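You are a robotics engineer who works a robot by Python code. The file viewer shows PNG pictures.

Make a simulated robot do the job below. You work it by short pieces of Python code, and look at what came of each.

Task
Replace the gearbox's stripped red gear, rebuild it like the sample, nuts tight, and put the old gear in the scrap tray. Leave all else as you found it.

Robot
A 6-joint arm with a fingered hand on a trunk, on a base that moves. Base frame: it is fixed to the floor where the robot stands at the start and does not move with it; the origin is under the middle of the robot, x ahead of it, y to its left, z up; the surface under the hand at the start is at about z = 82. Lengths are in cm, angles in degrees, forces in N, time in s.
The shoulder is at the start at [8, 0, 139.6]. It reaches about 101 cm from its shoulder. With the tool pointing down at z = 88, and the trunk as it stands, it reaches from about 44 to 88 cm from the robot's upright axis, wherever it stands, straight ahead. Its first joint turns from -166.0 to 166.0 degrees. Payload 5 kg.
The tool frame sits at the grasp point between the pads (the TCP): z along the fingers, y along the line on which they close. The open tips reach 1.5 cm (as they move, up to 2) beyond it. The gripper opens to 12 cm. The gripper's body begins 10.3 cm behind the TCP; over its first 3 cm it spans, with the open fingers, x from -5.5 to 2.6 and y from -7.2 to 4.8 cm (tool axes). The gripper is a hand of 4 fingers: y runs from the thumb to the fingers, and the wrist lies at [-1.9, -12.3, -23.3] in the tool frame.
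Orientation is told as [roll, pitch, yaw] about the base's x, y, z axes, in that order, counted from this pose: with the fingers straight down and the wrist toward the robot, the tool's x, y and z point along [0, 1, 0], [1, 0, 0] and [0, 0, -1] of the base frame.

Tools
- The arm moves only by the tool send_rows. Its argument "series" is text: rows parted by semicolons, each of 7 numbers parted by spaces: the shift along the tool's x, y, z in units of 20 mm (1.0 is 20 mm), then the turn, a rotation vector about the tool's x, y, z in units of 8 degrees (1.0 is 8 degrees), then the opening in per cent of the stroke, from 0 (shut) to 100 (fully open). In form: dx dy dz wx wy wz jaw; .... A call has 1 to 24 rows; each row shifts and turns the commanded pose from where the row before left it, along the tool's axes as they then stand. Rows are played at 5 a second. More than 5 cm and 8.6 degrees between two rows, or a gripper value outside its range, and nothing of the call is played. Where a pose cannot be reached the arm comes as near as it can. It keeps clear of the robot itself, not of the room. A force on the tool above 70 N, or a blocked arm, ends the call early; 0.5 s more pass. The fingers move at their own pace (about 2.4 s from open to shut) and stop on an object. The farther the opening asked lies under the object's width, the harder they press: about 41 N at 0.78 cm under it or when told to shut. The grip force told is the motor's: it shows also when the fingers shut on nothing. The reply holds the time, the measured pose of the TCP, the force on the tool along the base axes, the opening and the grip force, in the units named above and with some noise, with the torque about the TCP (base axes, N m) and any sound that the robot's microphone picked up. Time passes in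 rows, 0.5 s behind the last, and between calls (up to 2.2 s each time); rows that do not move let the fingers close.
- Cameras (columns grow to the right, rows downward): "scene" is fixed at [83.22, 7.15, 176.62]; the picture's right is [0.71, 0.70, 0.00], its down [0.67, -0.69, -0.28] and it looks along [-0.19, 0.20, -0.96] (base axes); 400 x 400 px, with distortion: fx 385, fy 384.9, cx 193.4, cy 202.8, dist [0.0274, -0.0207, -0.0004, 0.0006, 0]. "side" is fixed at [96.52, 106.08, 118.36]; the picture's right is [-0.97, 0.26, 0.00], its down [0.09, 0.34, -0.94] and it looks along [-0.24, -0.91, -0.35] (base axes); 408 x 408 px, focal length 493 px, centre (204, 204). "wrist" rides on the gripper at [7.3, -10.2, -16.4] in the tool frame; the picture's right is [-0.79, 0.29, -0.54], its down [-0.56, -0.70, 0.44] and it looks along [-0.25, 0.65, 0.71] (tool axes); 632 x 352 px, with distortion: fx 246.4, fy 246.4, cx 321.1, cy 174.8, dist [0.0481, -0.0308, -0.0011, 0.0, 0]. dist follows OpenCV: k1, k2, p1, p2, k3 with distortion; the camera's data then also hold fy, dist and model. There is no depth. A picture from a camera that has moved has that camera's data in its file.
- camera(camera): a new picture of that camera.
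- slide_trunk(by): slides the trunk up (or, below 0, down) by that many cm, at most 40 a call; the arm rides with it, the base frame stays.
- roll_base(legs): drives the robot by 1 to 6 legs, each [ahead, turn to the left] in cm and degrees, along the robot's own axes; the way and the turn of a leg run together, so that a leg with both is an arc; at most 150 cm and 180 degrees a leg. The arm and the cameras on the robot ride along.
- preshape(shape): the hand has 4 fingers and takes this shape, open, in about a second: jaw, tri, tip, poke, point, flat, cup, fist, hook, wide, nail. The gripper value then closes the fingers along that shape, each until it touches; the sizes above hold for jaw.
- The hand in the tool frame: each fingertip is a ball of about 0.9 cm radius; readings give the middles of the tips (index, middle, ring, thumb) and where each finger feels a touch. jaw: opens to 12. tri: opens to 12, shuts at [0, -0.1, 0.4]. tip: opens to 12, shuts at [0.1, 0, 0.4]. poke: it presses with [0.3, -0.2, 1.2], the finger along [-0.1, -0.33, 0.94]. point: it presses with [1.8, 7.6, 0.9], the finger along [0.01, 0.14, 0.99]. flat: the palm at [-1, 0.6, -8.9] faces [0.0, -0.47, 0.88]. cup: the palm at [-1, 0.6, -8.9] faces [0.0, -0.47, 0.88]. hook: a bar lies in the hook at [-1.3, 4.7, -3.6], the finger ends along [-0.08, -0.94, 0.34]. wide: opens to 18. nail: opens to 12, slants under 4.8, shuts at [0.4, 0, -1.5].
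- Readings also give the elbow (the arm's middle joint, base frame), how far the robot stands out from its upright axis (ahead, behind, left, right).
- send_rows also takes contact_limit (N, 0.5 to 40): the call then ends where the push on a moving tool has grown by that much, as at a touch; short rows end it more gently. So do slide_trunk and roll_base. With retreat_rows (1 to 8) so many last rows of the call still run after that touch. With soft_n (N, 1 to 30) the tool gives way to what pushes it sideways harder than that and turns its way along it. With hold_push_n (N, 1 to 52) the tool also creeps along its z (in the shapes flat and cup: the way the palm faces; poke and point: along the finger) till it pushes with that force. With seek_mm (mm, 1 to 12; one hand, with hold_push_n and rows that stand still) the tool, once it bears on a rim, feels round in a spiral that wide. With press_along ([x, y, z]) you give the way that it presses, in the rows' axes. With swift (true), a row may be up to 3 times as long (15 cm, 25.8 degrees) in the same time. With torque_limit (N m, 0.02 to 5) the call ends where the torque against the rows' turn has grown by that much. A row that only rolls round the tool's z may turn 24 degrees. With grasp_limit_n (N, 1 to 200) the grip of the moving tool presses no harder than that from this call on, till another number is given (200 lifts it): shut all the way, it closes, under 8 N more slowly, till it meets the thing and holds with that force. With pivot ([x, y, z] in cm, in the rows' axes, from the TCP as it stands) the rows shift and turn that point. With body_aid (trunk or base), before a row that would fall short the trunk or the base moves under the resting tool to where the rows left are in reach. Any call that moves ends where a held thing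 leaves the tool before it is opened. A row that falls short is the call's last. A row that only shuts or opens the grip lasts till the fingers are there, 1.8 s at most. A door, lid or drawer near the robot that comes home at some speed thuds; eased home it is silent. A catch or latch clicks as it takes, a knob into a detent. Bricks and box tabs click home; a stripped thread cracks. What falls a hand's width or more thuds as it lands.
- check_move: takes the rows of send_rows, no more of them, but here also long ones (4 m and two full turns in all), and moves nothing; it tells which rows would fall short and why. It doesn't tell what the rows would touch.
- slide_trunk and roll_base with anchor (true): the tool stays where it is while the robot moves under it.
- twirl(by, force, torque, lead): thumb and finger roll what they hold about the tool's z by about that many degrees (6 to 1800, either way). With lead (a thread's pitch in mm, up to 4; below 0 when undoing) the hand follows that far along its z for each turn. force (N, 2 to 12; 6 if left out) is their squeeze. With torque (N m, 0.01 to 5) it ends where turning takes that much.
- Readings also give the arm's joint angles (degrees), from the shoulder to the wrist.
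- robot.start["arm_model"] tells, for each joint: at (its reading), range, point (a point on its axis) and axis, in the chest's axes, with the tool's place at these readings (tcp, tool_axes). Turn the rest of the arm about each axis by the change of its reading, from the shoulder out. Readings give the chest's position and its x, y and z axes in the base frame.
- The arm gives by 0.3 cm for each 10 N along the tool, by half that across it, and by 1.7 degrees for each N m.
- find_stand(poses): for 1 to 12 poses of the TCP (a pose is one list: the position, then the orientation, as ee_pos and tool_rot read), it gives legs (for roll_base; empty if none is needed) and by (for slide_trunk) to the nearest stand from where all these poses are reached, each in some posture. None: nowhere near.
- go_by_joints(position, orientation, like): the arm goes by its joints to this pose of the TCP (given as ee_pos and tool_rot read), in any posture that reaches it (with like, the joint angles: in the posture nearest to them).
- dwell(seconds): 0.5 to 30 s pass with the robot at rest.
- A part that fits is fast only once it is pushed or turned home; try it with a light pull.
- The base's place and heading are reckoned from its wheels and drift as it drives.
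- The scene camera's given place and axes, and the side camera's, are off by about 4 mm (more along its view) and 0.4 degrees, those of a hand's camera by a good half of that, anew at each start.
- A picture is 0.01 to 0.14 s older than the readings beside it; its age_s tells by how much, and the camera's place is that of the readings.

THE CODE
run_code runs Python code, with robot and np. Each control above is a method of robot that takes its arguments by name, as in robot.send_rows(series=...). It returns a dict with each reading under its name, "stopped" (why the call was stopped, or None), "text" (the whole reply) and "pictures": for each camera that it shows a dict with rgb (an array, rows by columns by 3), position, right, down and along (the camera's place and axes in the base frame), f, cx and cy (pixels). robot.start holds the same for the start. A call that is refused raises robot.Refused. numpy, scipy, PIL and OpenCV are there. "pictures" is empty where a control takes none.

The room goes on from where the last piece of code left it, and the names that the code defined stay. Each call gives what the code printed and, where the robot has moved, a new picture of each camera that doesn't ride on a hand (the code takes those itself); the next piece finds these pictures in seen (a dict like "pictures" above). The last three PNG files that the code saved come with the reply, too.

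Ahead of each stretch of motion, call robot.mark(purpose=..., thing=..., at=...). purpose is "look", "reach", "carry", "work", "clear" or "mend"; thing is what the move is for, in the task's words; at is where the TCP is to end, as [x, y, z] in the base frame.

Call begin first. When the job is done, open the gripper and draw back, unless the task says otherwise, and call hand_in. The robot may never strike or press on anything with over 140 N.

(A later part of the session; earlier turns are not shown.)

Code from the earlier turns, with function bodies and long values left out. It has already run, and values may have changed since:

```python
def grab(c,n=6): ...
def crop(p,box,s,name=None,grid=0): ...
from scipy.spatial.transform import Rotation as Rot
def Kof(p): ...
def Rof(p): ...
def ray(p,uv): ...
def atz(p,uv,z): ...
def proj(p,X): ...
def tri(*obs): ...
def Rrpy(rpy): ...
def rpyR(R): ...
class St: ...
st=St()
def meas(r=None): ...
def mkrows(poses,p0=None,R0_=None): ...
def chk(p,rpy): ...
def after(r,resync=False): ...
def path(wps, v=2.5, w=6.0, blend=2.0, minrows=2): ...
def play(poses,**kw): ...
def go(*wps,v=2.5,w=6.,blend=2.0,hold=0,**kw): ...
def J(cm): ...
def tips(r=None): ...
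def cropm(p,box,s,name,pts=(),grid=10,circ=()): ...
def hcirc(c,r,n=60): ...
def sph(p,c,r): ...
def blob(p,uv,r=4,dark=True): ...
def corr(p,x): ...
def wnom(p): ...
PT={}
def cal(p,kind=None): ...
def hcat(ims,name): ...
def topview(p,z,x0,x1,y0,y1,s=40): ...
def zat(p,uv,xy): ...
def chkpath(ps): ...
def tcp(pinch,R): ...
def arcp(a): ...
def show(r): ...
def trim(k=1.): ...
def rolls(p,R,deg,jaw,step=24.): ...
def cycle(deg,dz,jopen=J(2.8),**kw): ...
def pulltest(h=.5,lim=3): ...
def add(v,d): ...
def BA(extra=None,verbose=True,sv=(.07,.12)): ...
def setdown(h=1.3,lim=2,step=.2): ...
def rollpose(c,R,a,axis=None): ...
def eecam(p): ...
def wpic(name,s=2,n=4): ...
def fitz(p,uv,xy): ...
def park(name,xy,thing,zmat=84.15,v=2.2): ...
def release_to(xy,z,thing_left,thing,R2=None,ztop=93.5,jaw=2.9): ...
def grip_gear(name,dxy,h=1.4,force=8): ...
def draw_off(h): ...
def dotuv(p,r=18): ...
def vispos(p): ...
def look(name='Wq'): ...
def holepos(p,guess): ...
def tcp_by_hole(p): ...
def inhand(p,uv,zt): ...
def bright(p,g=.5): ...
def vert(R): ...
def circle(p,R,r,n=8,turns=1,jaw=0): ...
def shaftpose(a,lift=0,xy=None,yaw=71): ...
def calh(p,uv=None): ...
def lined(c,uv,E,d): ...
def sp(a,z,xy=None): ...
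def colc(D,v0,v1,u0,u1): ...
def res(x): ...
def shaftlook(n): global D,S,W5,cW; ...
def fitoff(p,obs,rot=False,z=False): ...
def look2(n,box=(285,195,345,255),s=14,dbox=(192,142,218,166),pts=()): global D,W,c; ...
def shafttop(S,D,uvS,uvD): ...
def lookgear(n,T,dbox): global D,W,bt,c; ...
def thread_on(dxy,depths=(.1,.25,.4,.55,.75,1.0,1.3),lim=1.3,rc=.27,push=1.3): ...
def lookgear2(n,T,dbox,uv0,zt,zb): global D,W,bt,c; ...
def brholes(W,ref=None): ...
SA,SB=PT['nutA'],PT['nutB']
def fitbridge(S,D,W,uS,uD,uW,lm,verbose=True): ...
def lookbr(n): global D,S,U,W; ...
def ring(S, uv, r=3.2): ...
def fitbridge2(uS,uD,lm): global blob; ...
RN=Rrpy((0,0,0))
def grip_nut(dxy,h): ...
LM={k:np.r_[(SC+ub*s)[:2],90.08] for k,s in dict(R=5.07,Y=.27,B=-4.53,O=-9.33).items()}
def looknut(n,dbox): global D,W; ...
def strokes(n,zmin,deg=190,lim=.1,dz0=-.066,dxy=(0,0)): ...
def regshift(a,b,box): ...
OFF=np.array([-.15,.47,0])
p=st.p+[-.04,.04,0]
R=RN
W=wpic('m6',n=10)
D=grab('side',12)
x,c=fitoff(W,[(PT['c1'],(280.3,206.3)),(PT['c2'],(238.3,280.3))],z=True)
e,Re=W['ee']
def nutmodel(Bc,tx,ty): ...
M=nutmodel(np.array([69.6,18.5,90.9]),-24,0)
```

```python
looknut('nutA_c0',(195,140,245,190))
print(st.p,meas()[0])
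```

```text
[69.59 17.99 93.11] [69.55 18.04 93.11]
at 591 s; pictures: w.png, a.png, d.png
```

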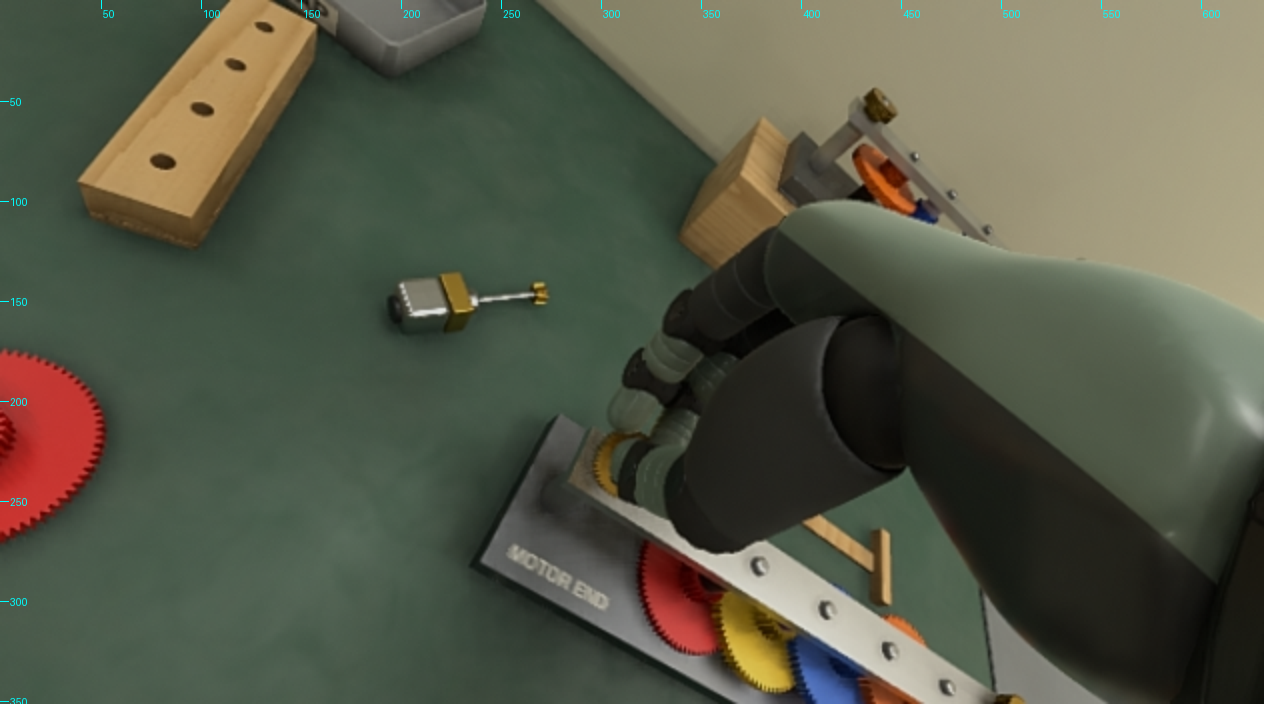

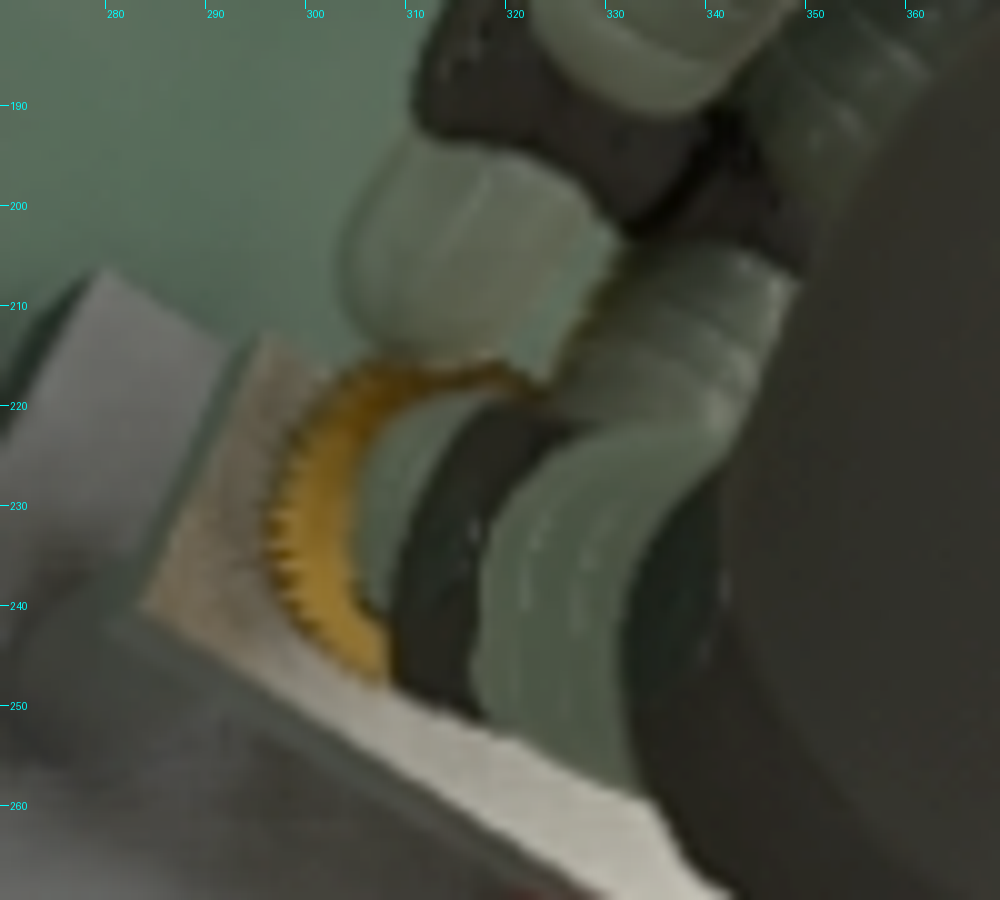

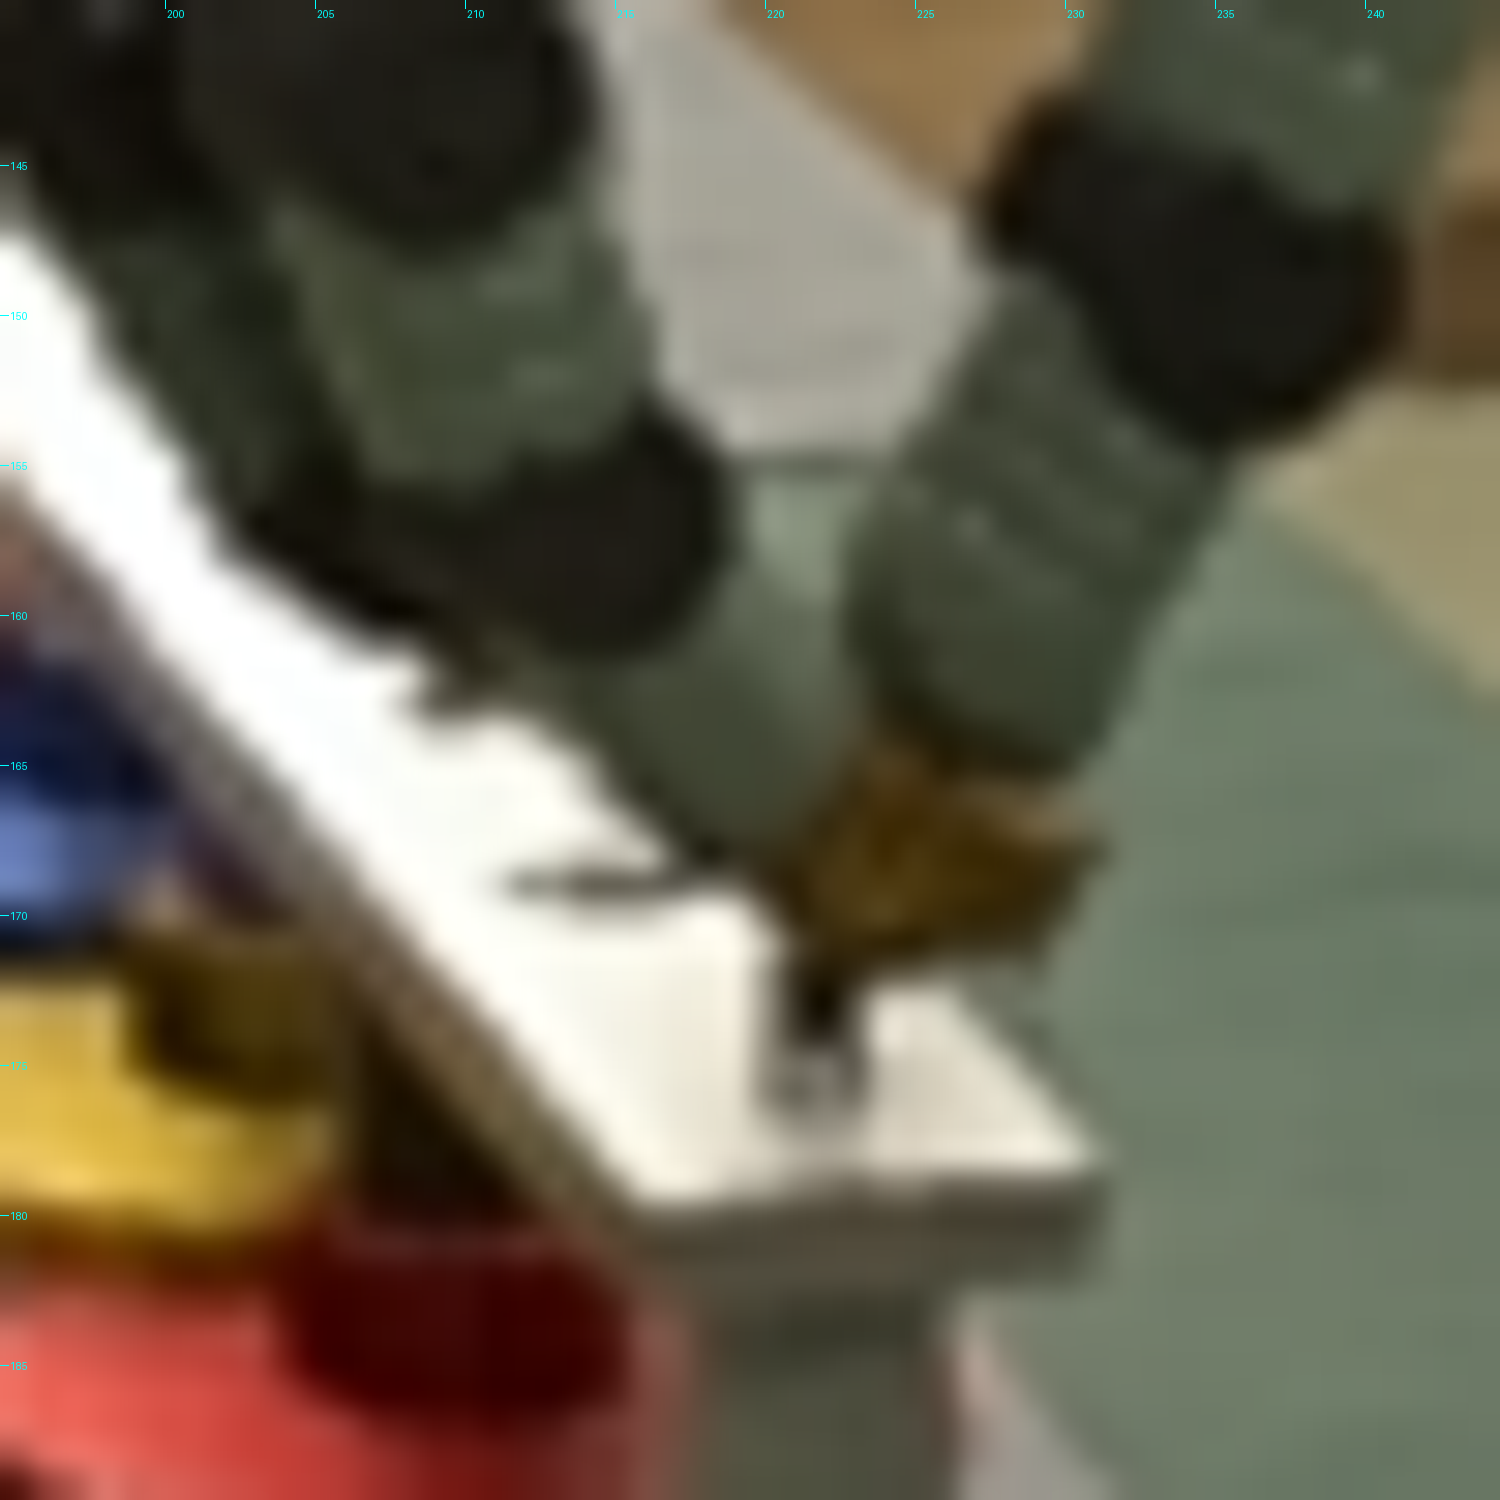

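```python
p=np.array([69.57,18.02,93.11])
robot.mark(purpose='mend',thing='nut',at=[70.2,18.0,93.1])
r=play([(p+[x,0,0],RN,0) for x in (.1,.22,.35,.5,.65)],contact_limit=5,grasp_limit_n=2)
print(r['fingertips'],r['touch'])
looknut('nutA_c1',(200,150,240,185))
```

```text
time_s 592.0 | ee_pos [69.64, 18.03, 93.15] | tool_rot [0.2, 0.0, -0.5] | contact_force [2.5, -0.5, 1.7] | torque [0.0, -0.05, 0.02] | grip_width 1.04 | finger_force 4.8 | touch [[0.57, 0.6, 0.61], [-0.65, 0.61, 0.86], None, None] | res [0. 0. 0.] | STOP: stopped in row 1: the held thing left the tool; the commanded pose is now the measured one
[[1.13, 1.21, 0.42], [-1.05, 1.11, 0.45], [-3.49, -0.62, -7.66], [0.12, -1.03, 0.02]] [[0.57, 0.6, 0.61], [-0.65, 0.61, 0.86], None, None]
at 593 s; pictures: scene, side, w.png, a.png, d.png
```

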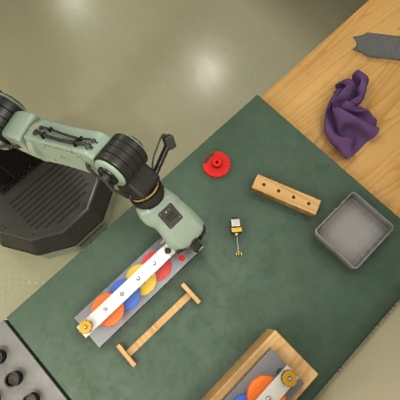

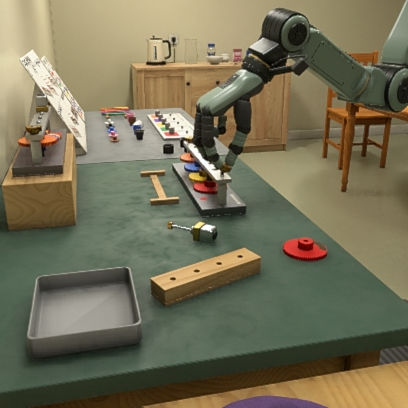

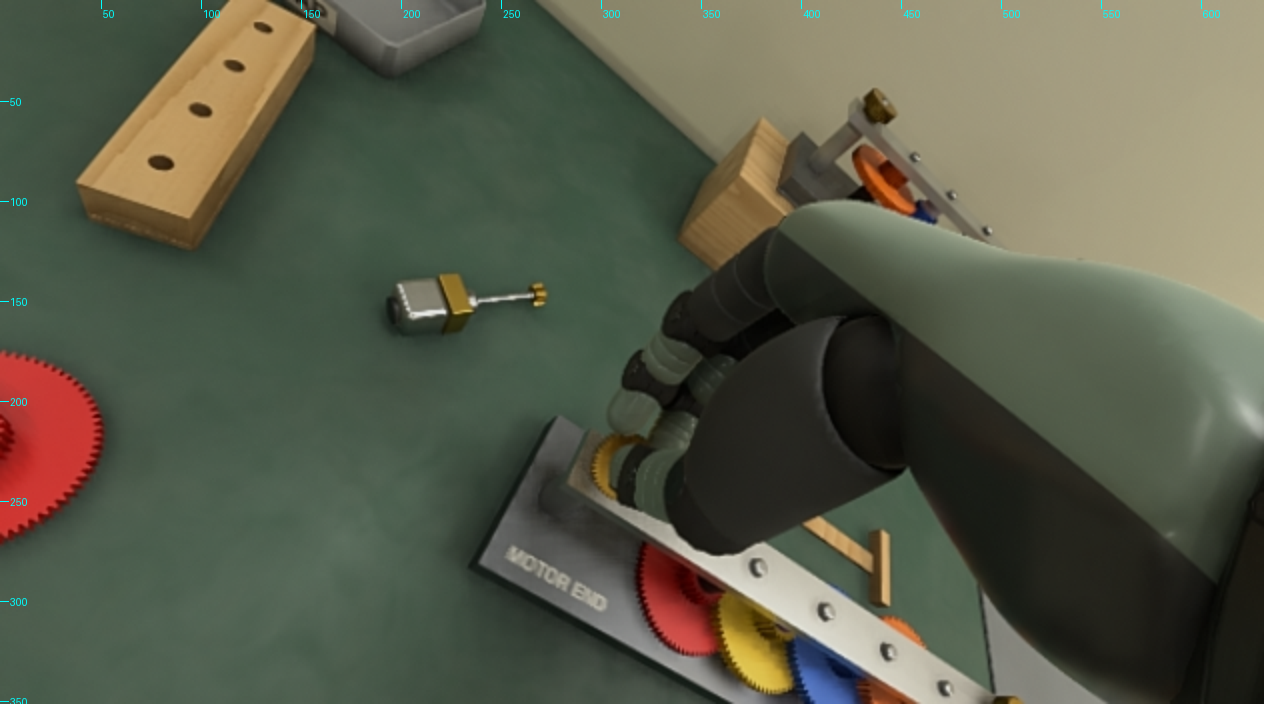

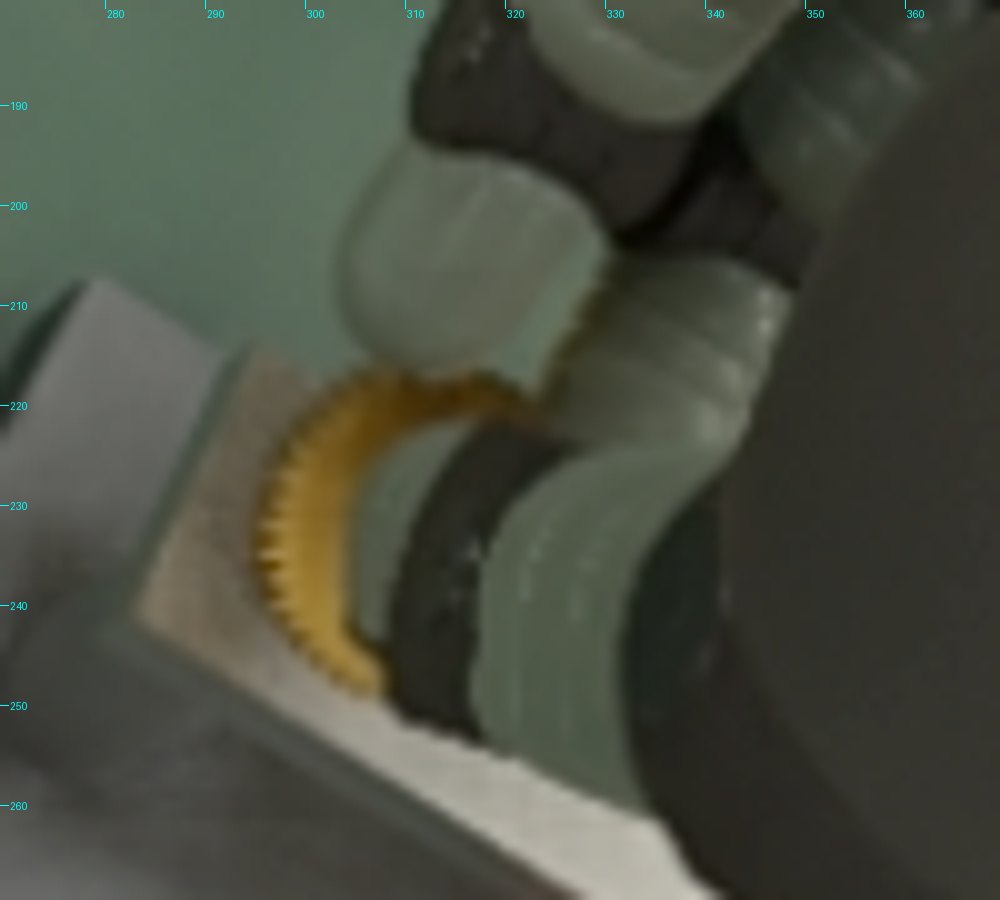

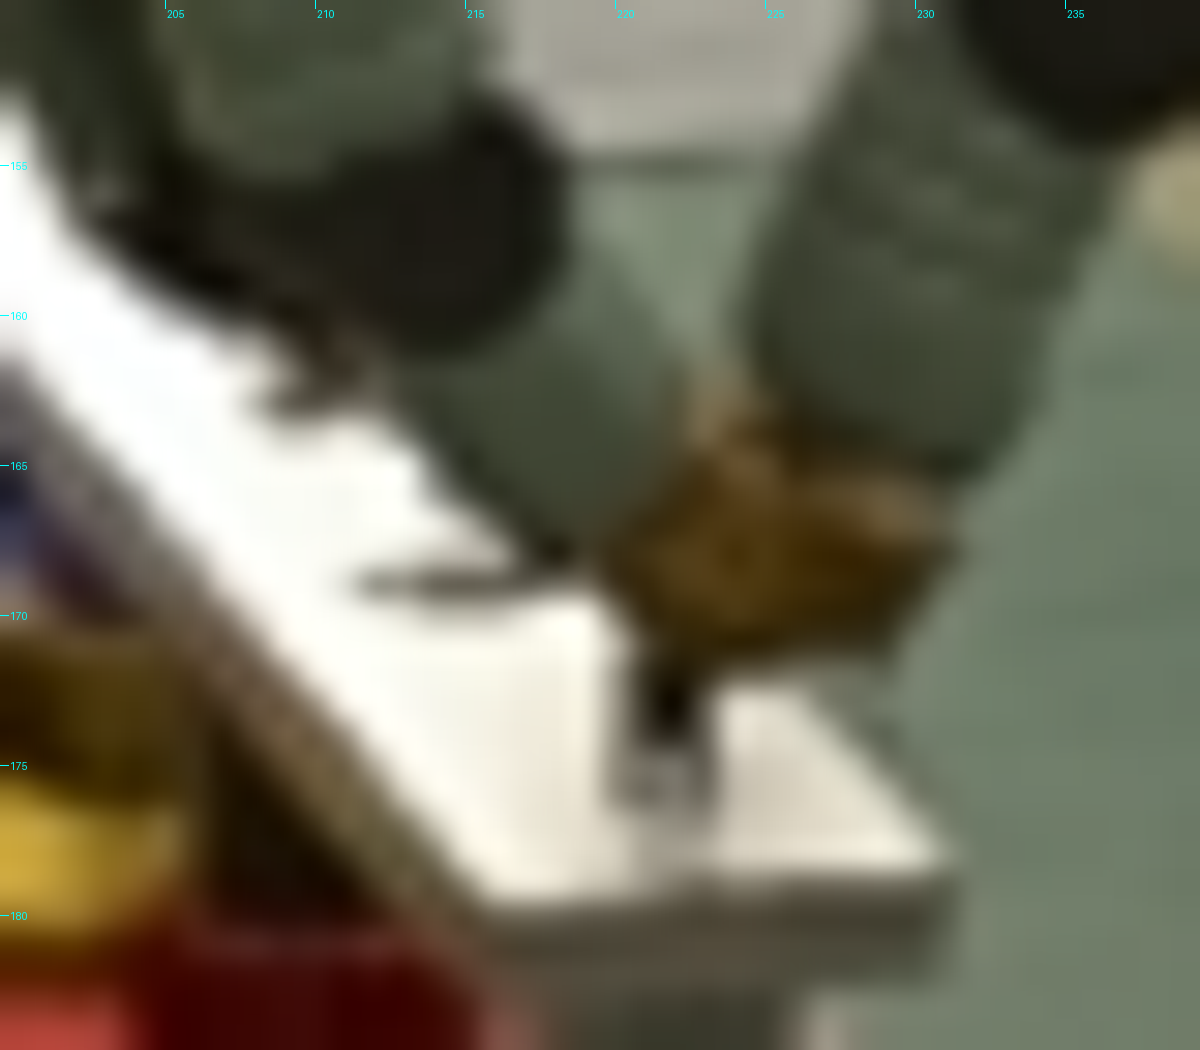

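```python
r=robot.camera(camera='side'); print(r['text'])
```

```text
taken
at 595 s; pictures: none, as the robot has not moved
```

```python
r=robot.dwell(seconds=0.5); print(r['text']); st.last=r
W=wpic('nutA_c2'); D=grab('side')
ims=[]
for t in (-24,-32,-40):
    ims.append(cropm(D,(212,155,237,180),22,'t.png',circ=nutmodel(np.array([69.6,18.5,90.9]),t,0),grid=5))
hcat(ims,'d.png')
```

```text
time_s: 597.7
ee_pos: [69.62, 18.01, 93.17]
tool_rot: [0.2, 0.0, -0.5]
contact_force: [0.9, -0.1, 1.3]
mean force: [1.94, -0.5, 1.73]
torque: [-0.05, -0.03, -0.05]
grip_width: 0.93
finger_force: 2.0
shape: tri
fingertips: [[1.1, 1.28, 0.55], [-1.11, 1.17, 0.51], [-3.21, -0.8, -6.96], [0.06, -1.3, 0.13]]
touch: [[0.6, 0.75, 0.61], [-0.69, 0.56, 0.76], -, -]
joint angles: [-18.5, 23.6, 0.0, 94.9, -11.0, -82.9, 16.7]
elbow: [27.19, 6.34, 103.56]
trunk travel left (down, up): [-67.3, 16.7]
robot x, y, heading: [0.06, 0.03, -0.4]
stands out: [75.4, 29.6, 33.8, 33.8]
chest position: [0.33, -0.01, 139.51]
chest axes: [[1.0, -0.0044, -0.0001], [0.0044, 1.0, 0.0001], [0.0001, -0.0001, 1.0]]
at 599 s; pictures: scene, side, w.png, t.png, d.png
```

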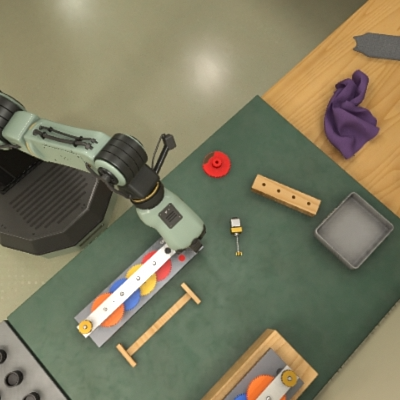

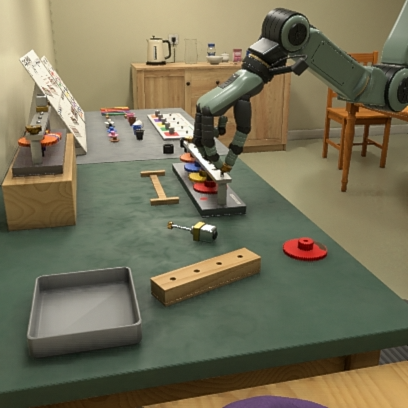

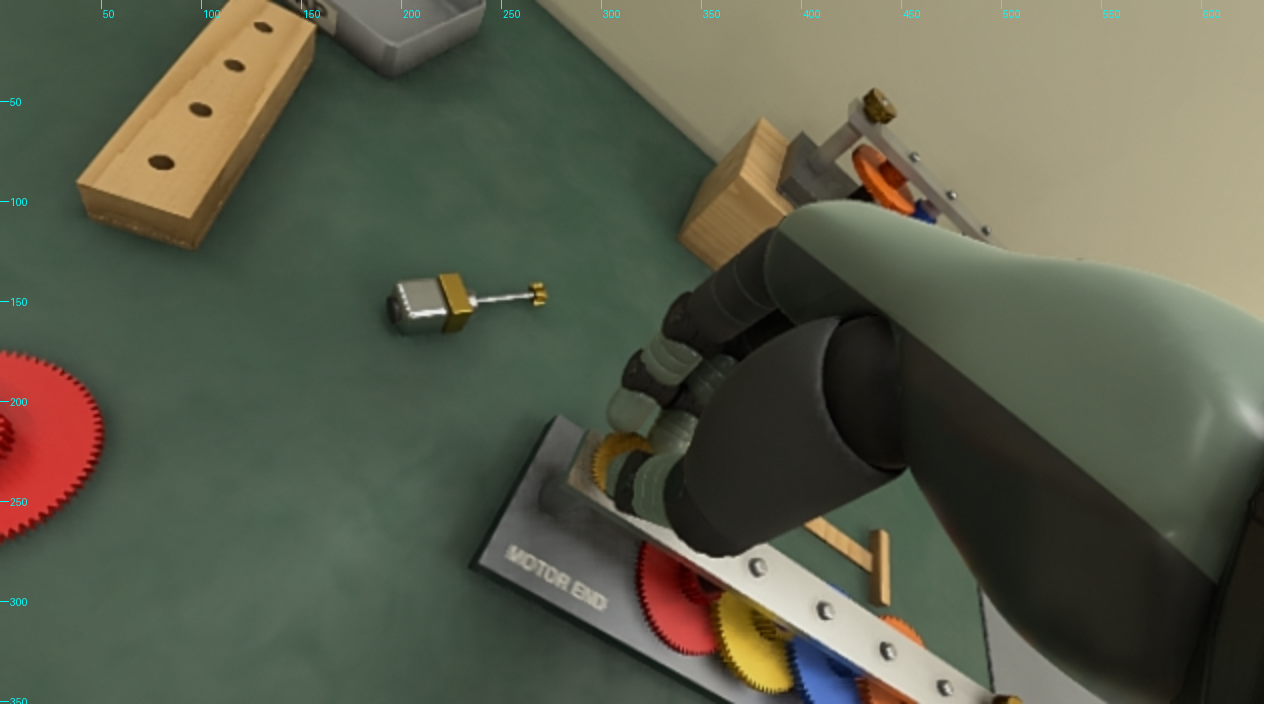

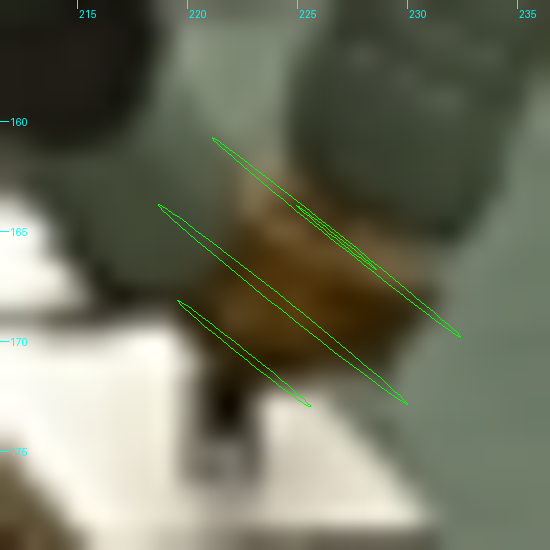

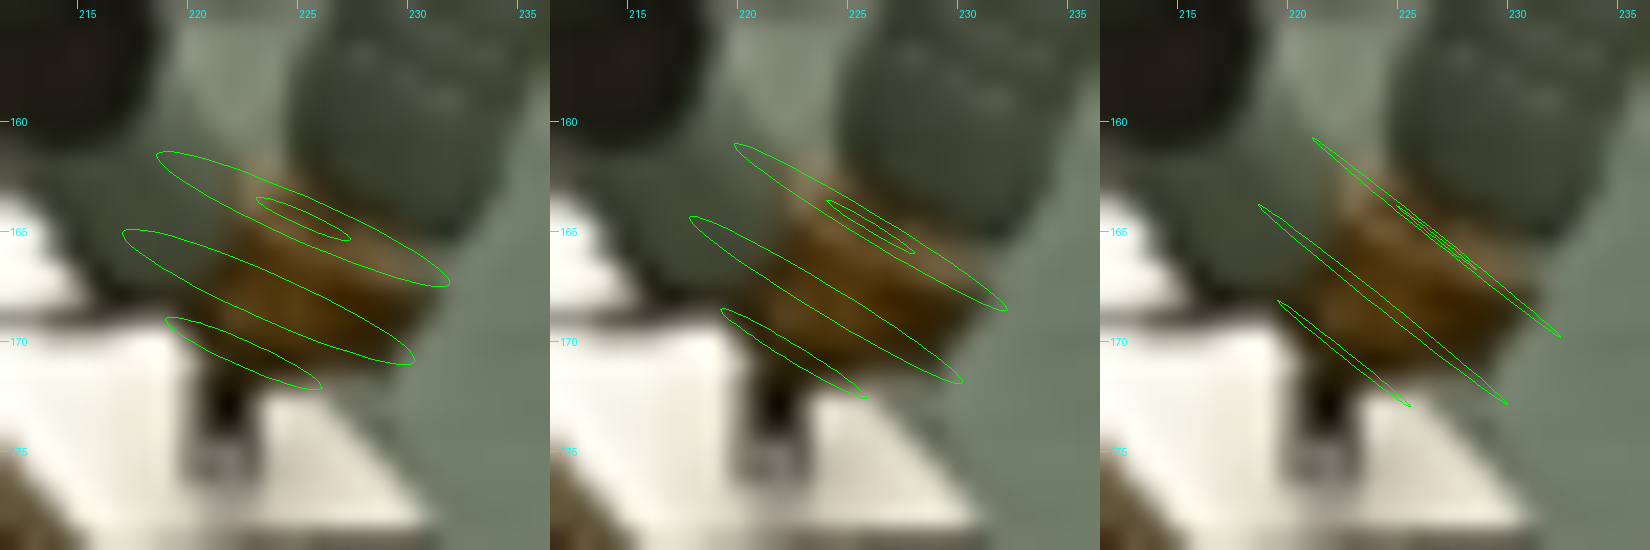

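```python
st.p,st.R=meas(); p=np.array([69.62,18.02,93.11])
robot.mark(purpose='mend',thing='nut',at=[70.4,18.0,93.1])
r=play([(p+[x,0,0],RN,0) for x in (.12,.26,.42,.6,.78)],contact_limit=5)
print(r['fingertips'],r['touch'])
looknut('nutA_c3',(200,150,240,185))
```

```text
time_s 600.6 | ee_pos [70.35, 18.15, 93.08] | tool_rot [0.3, 0.0, 0.0] | contact_force [-0.2, -0.7, 0.2] | torque [-0.01, -0.01, 0.01] | grip_width 0.91 | finger_force 0.0 | res [-0.05  0.13 -0.03] | STOP: None
Traceback (most recent call last):
  File "code165", line 4, in <module>
    print(r['fingertips'],r['touch'])
                          ~^^^^^^^^^
KeyError: 'touch'
at 601 s; pictures: scene, side
```

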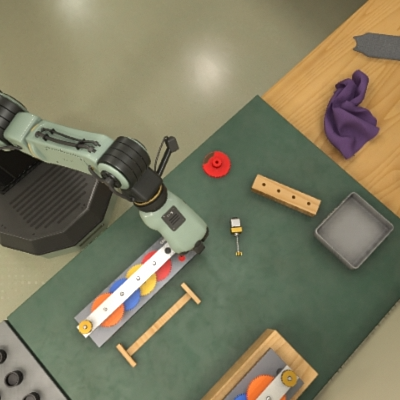

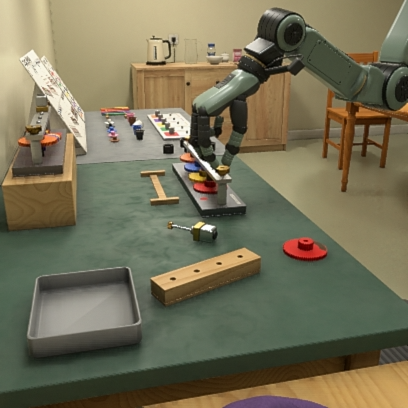

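```python
print(r['text'])
looknut('nutA_c3',(200,150,240,185))
```

```text
time_s: 600.6
ee_pos: [70.35, 18.15, 93.08]
tool_rot: [0.3, 0.0, 0.0]
contact_force: [-0.2, -0.7, 0.2]
torque: [-0.01, -0.01, 0.01]
grip_width: 0.91
finger_force: 0.0
shape: tri
fingertips: [[1.1, 1.28, 0.55], [-1.15, 1.11, 0.38], [-3.21, -0.8, -6.96], [0.03, -1.37, 0.3]]
joint angles: [-18.2, 24.5, 0.0, 93.4, -10.6, -82.3, 16.1]
elbow: [27.64, 6.32, 103.99]
joints allow a turn about the tool's z of: [110.0, -120.0]
trunk travel left (down, up): [-67.3, 16.7]
robot x, y, heading: [0.05, 0.03, -0.3]
stands out: [76.1, 29.6, 33.8, 33.8]
chest position: [0.35, 0.01, 139.5]
chest axes: [[1.0, -0.0043, -0.0003], [0.0043, 1.0, -0.0001], [0.0003, 0.0001, 1.0]]
at 601 s; pictures: w.png, a.png, d.png
```

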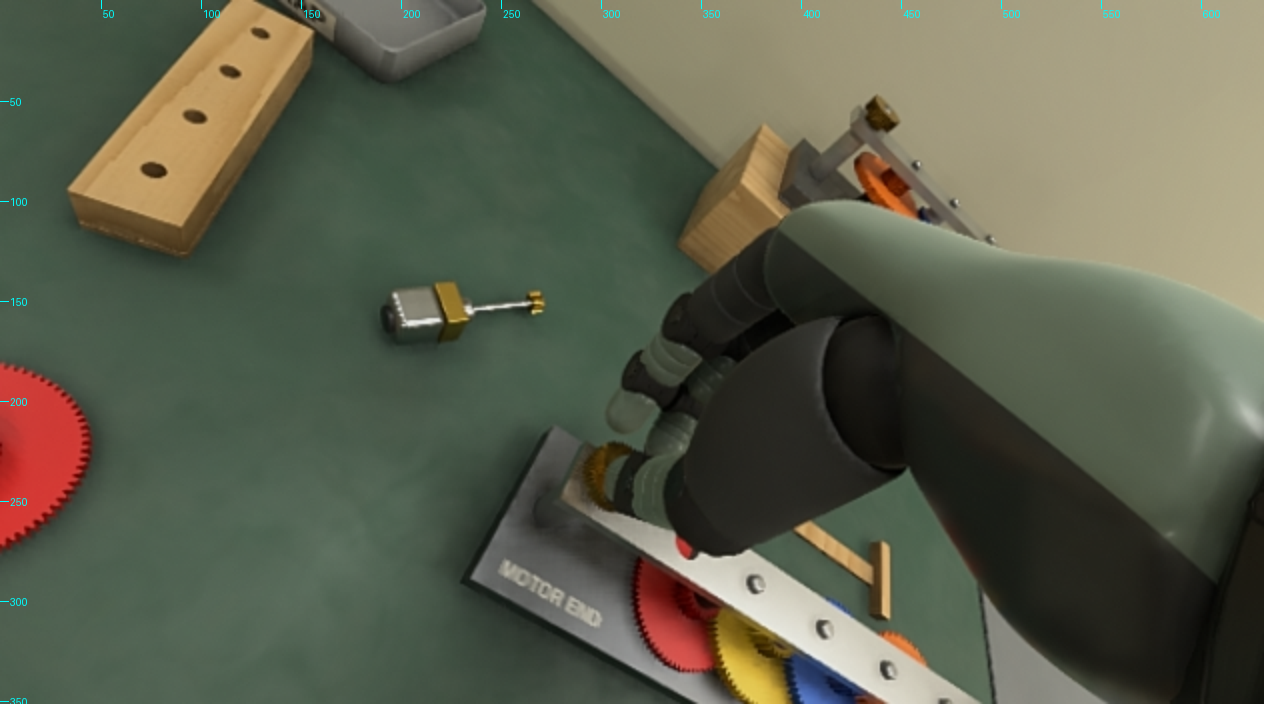

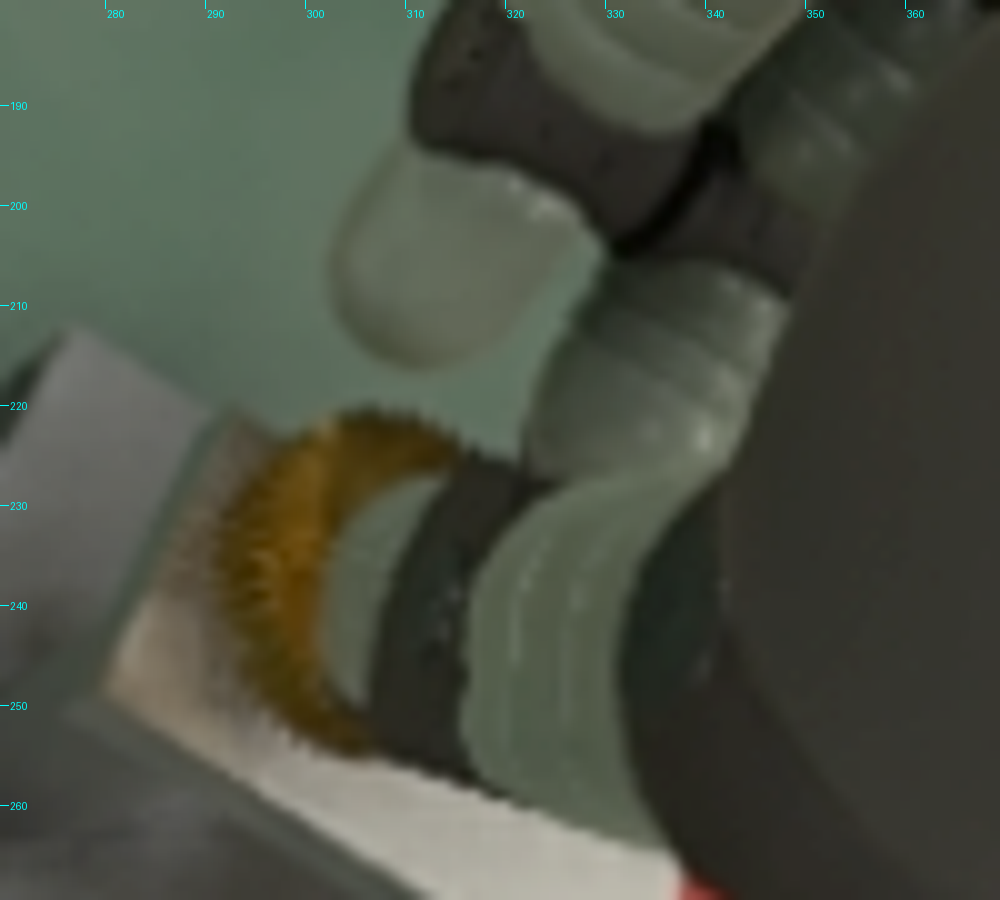

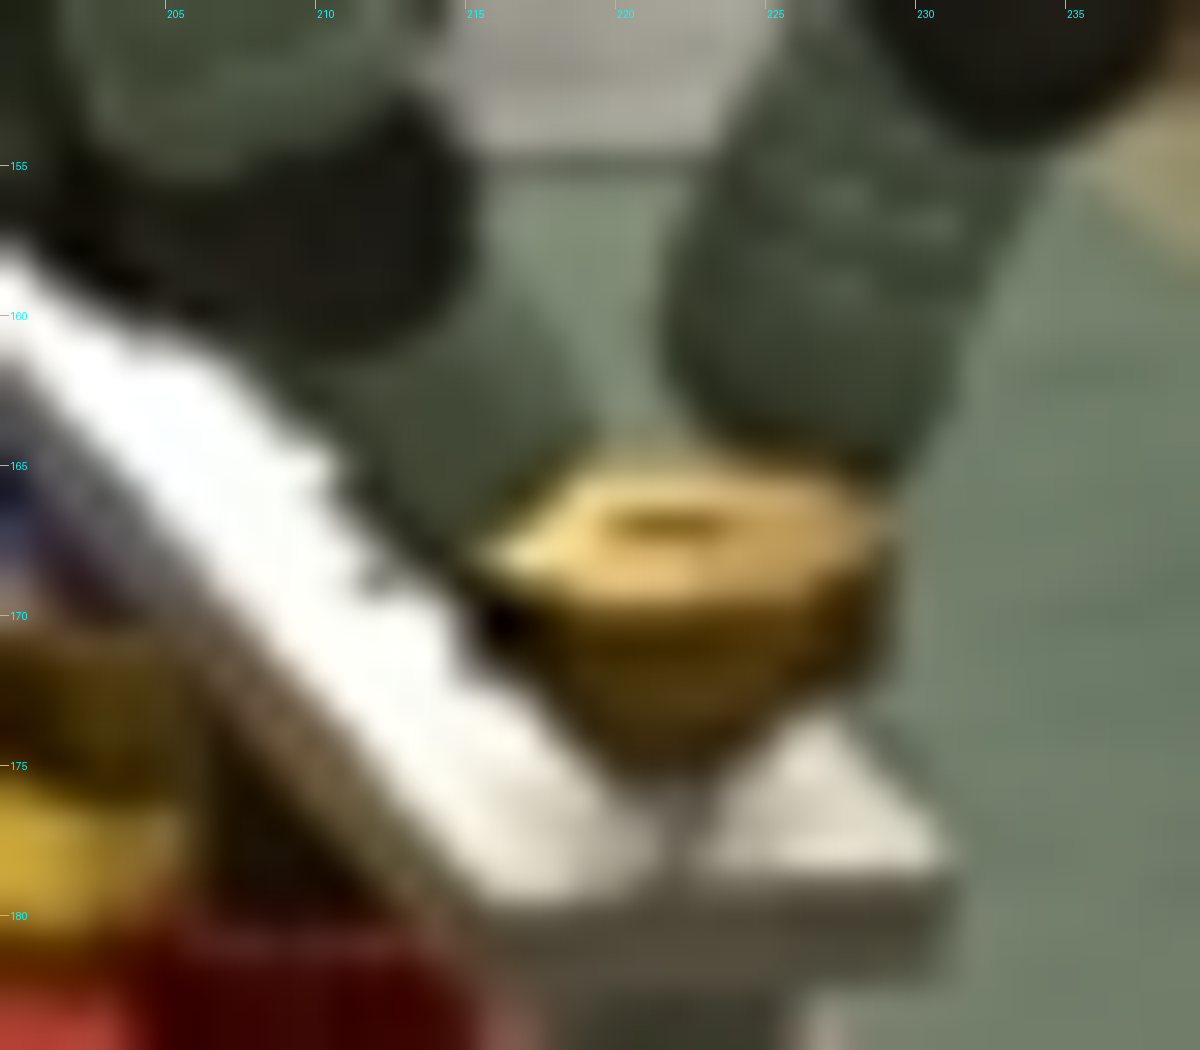

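```python
ims=[]
for z in (90.15,90.3,90.45):
    ims.append(cropm(D,(210,158,235,183),22,'t.png',circ=nutmodel(np.array([69.6,18.5,z]),0,0),grid=5))
hcat(ims,'d.png')
print(LM); print(PT); print(SA,OFF)
c=cal(W)
obs=[]
for k,X in LM.items() if isinstance(LM,dict) else enumerate(LM):
    print(k,proj(c,np.array(X)-OFF)[0])
for k in ('c1','c2','dot','h1','h2'): print(k,proj(c,np.array(PT[k])-OFF)[0])
cropm(bright(W,.8),(220,200,480,352),6,'a.png',grid=10)
```

```text
{'R': array([69.3849707 ,  9.03288481, 90.08      ]), 'Y': array([69.27726685,  4.2340933 , 90.08      ]), 'B': array([69.16956301, -0.5646982 , 90.08      ]), 'O': array([69.06185916, -5.3634897 , 90.08      ])}
{'nutA': array([69.59736335, 18.49613117, 91.10251148]), 'nutB': array([ 68.94505367, -10.56780861,  91.08753083]), 'new': array([65.12973636, 29.79359488, 84.01338529]), 'c1': array([74.09503987, 20.35940176, 84.00643868]), 'c2': array([65.18344231, 20.57779356, 83.99006097]), 'c3': array([ 73.38164566, -12.62822996,  84.01243738]), 'sY': array([69.26376851,  4.22211934, 89.88101204]), 'sB': array([69.15172846, -0.57229627, 89.88879232]), 'sO': array([69.03377175, -5.36998417, 89.89105359]), 'sR': array([69.36506116,  9.01886875, 89.8825236 ]), 'motor': array([69.51799334, 13.19745586, 93.50338698]), 'rk1': array([70.85120119, 43.42009619, 84.59978421]), 'rk2': array([72.22200484, 39.63410022, 84.63814992]), 'rk3': array([88.26793456, 45.532481  , 84.60337854]), 'rk4': array([86.85537498, 49.31007061, 84.61362761]), 'h1': array([73.88570149, 42.37299315, 84.59907775]), 'h2': array([77.64122726, 43.75292687, 84.59748865]), 'h3': array([81.41611647, 45.13512335, 84.59897344]), 'h4': array([85.17535546, 46.52828603, 84.60399518]), 'rb1': array([75.88900321, -9.89122958, 83.25234311]), 'rb2': array([ 81.87015771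, -10.15376844,  83.25394607]), 'dot': array([72.29035363, 14.69770084, 84.00796572]), 'ra1': array([76.62353782, 10.06000662, 83.25289946]), 'ra2': array([82.55027943,  9.83876978, 83.2551861 ])}
[69.59736335 18.49613117 91.10251148] [-0.15  0.47  0.  ]
R [379.26252641 290.69696458]
Y [413.98187689 313.19898526]
B [445.84197179 333.7420491 ]
O [474.86294026 352.25101068]
c1 [276.38511435 211.89431208]
c2 [234.39407758 288.36284621]
dot [310.35602329 249.41450993]
h1 [74.63236476 84.89158651]
h2 [95.20958567 57.99699891]
at 601 s; pictures: t.png, d.png, a.png
```

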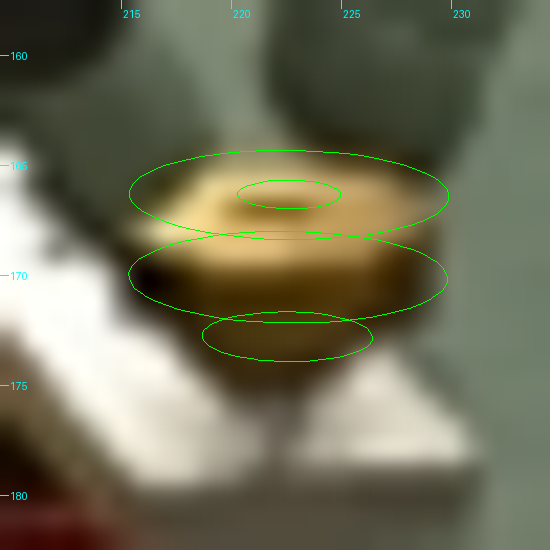

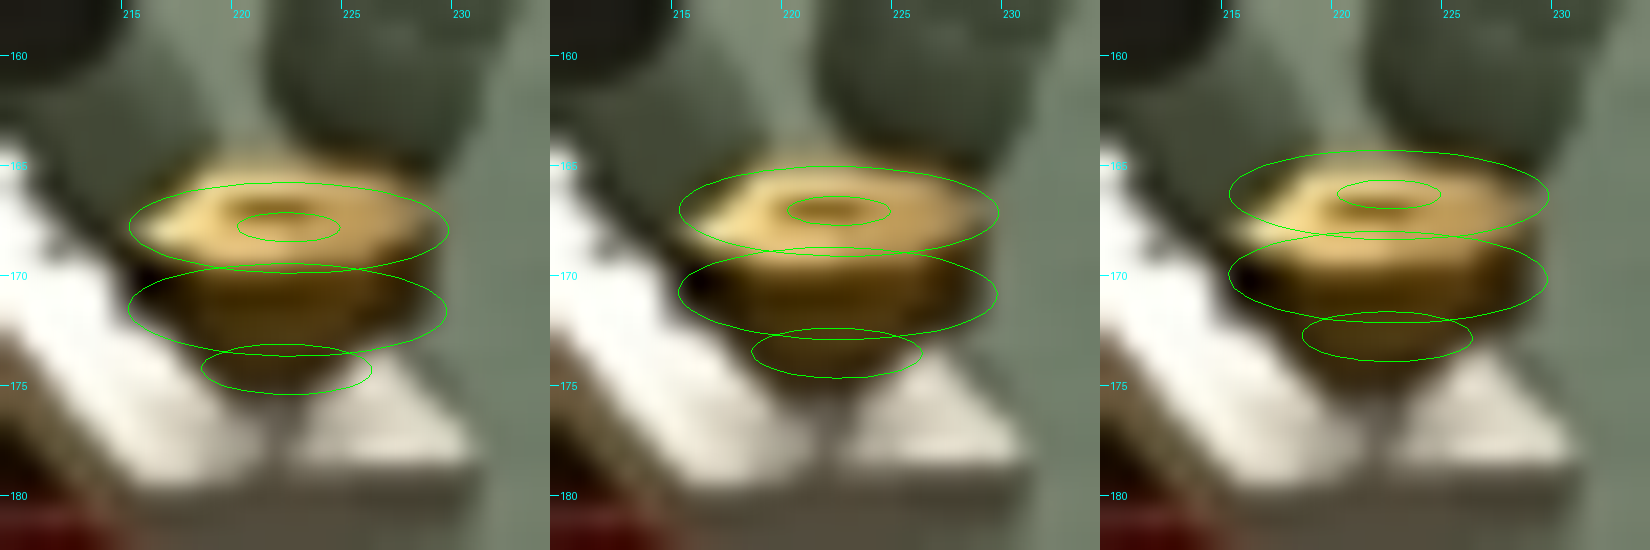

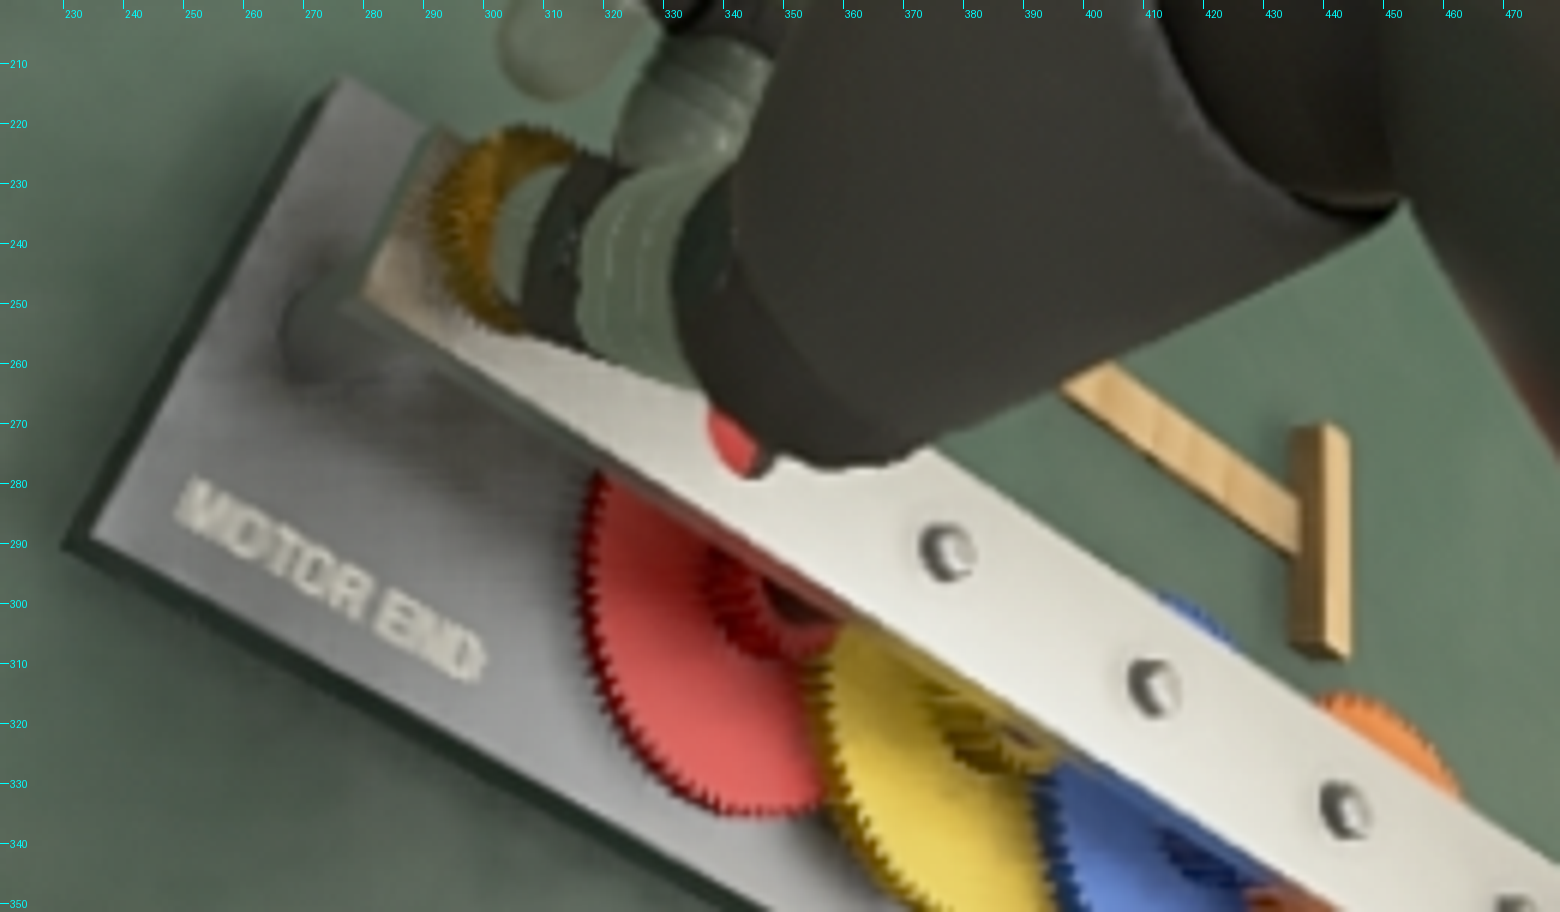

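```python
off,_=fitoff(W,[(LM['R'],(379.4,291.3)),(LM['Y'],(414.0,313.8)),(LM['B'],(445.7,334.2)),(PT['c1'],(276.6,212.0)),(PT['c2'],(234.4,289.0)),(PT['h1'],blob(W,(76,85),8))],z=True)
c0=np.array([69.73,18.03,93.35])
a=[(np.array([70.3,18.02,93.35]),RN,J(2.0)),(np.array([69.95,18.03,93.4]),RN,J(3.2)),(c0,RN,J(3.6))]
a+=rolls(c0,RN,-102,J(3.6),23.9); R1=a[-1][1]; print(rpyR(R1))
a+=[(np.r_[c0[:2],z],R1,J(3.5)) for z in (92.9,92.4,92.0,91.75)]
print(chkpath(a+rolls(a[-1][0],R1,195,0,23.9)))
```

```text
off [-0.16  0.54  0.04  0.01] res [ 0.1 -0.3  0.1 -0.3  0.2 -0.3  0.2  0.3  0.6 -0.3 -1.   0.9  0.1  0.3]
[  0.   0. 102.]
every row is in reach
at 601 s; pictures: scene, side
```

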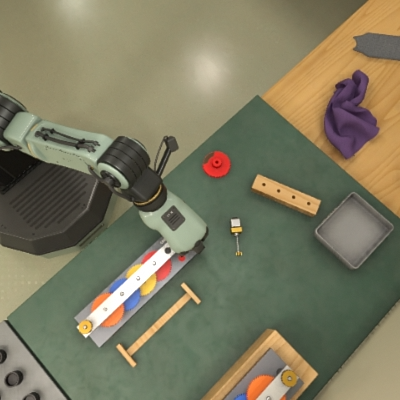

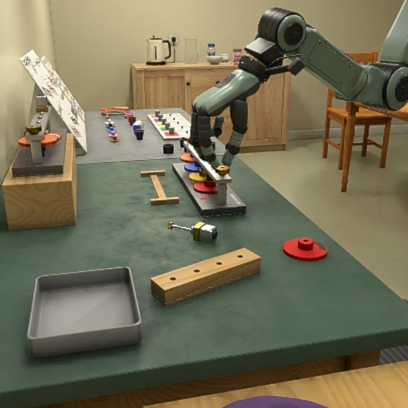

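```python
c0=np.array([69.75,17.98,93.4])
robot.mark(purpose='reach',thing='nut',at=[69.75,17.98,91.75])
a=[(np.array([70.3,18.02,93.35]),RN,J(2.2)),(np.array([69.97,18.0,93.4]),RN,J(3.3)),(c0,RN,J(3.7))]
a+=rolls(c0,RN,-102,J(3.7),23.9); R1=a[-1][1]
r=play(a,grasp_limit_n=10)
r=play([(np.r_[c0[:2],z],R1,J(3.6)) for z in (92.9,92.4,92.0,91.75)],contact_limit=2.5)
print(r['fingertips'])
W=wpic('nutA_d'); D=grab('side'); crop(bright(W,.8),(270,180,370,270),10,'a.png',10); crop(D,(200,150,240,185),25,'d.png',5)
```

```text
time_s 603.2 | ee_pos [69.5, 18.07, 93.36] | tool_rot [-0.3, -0.4, 102.1] | contact_force [0.5, -0.1, -0.4] | torque [0.02, -0.01, -0.01] | grip_width 3.42 | finger_force 0.1 | res [-0.25  0.09 -0.04] | STOP: None
time_s 604.3 | ee_pos [69.71, 17.93, 91.79] | tool_rot [-0.1, -0.3, 101.8] | contact_force [0.2, -0.8, -0.3] | torque [-0.01, 0.0, 0.02] | grip_width 3.41 | finger_force 0.1 | res [-0.04 -0.05  0.04] | STOP: None
[[1.1, 2.71, 0.49], [-1.1, 2.69, 0.55], [-3.29, -0.78, -6.64], [0.01, -2.8, 0.36]]
at 604 s; pictures: scene, side, w.png, a.png, d.png
```

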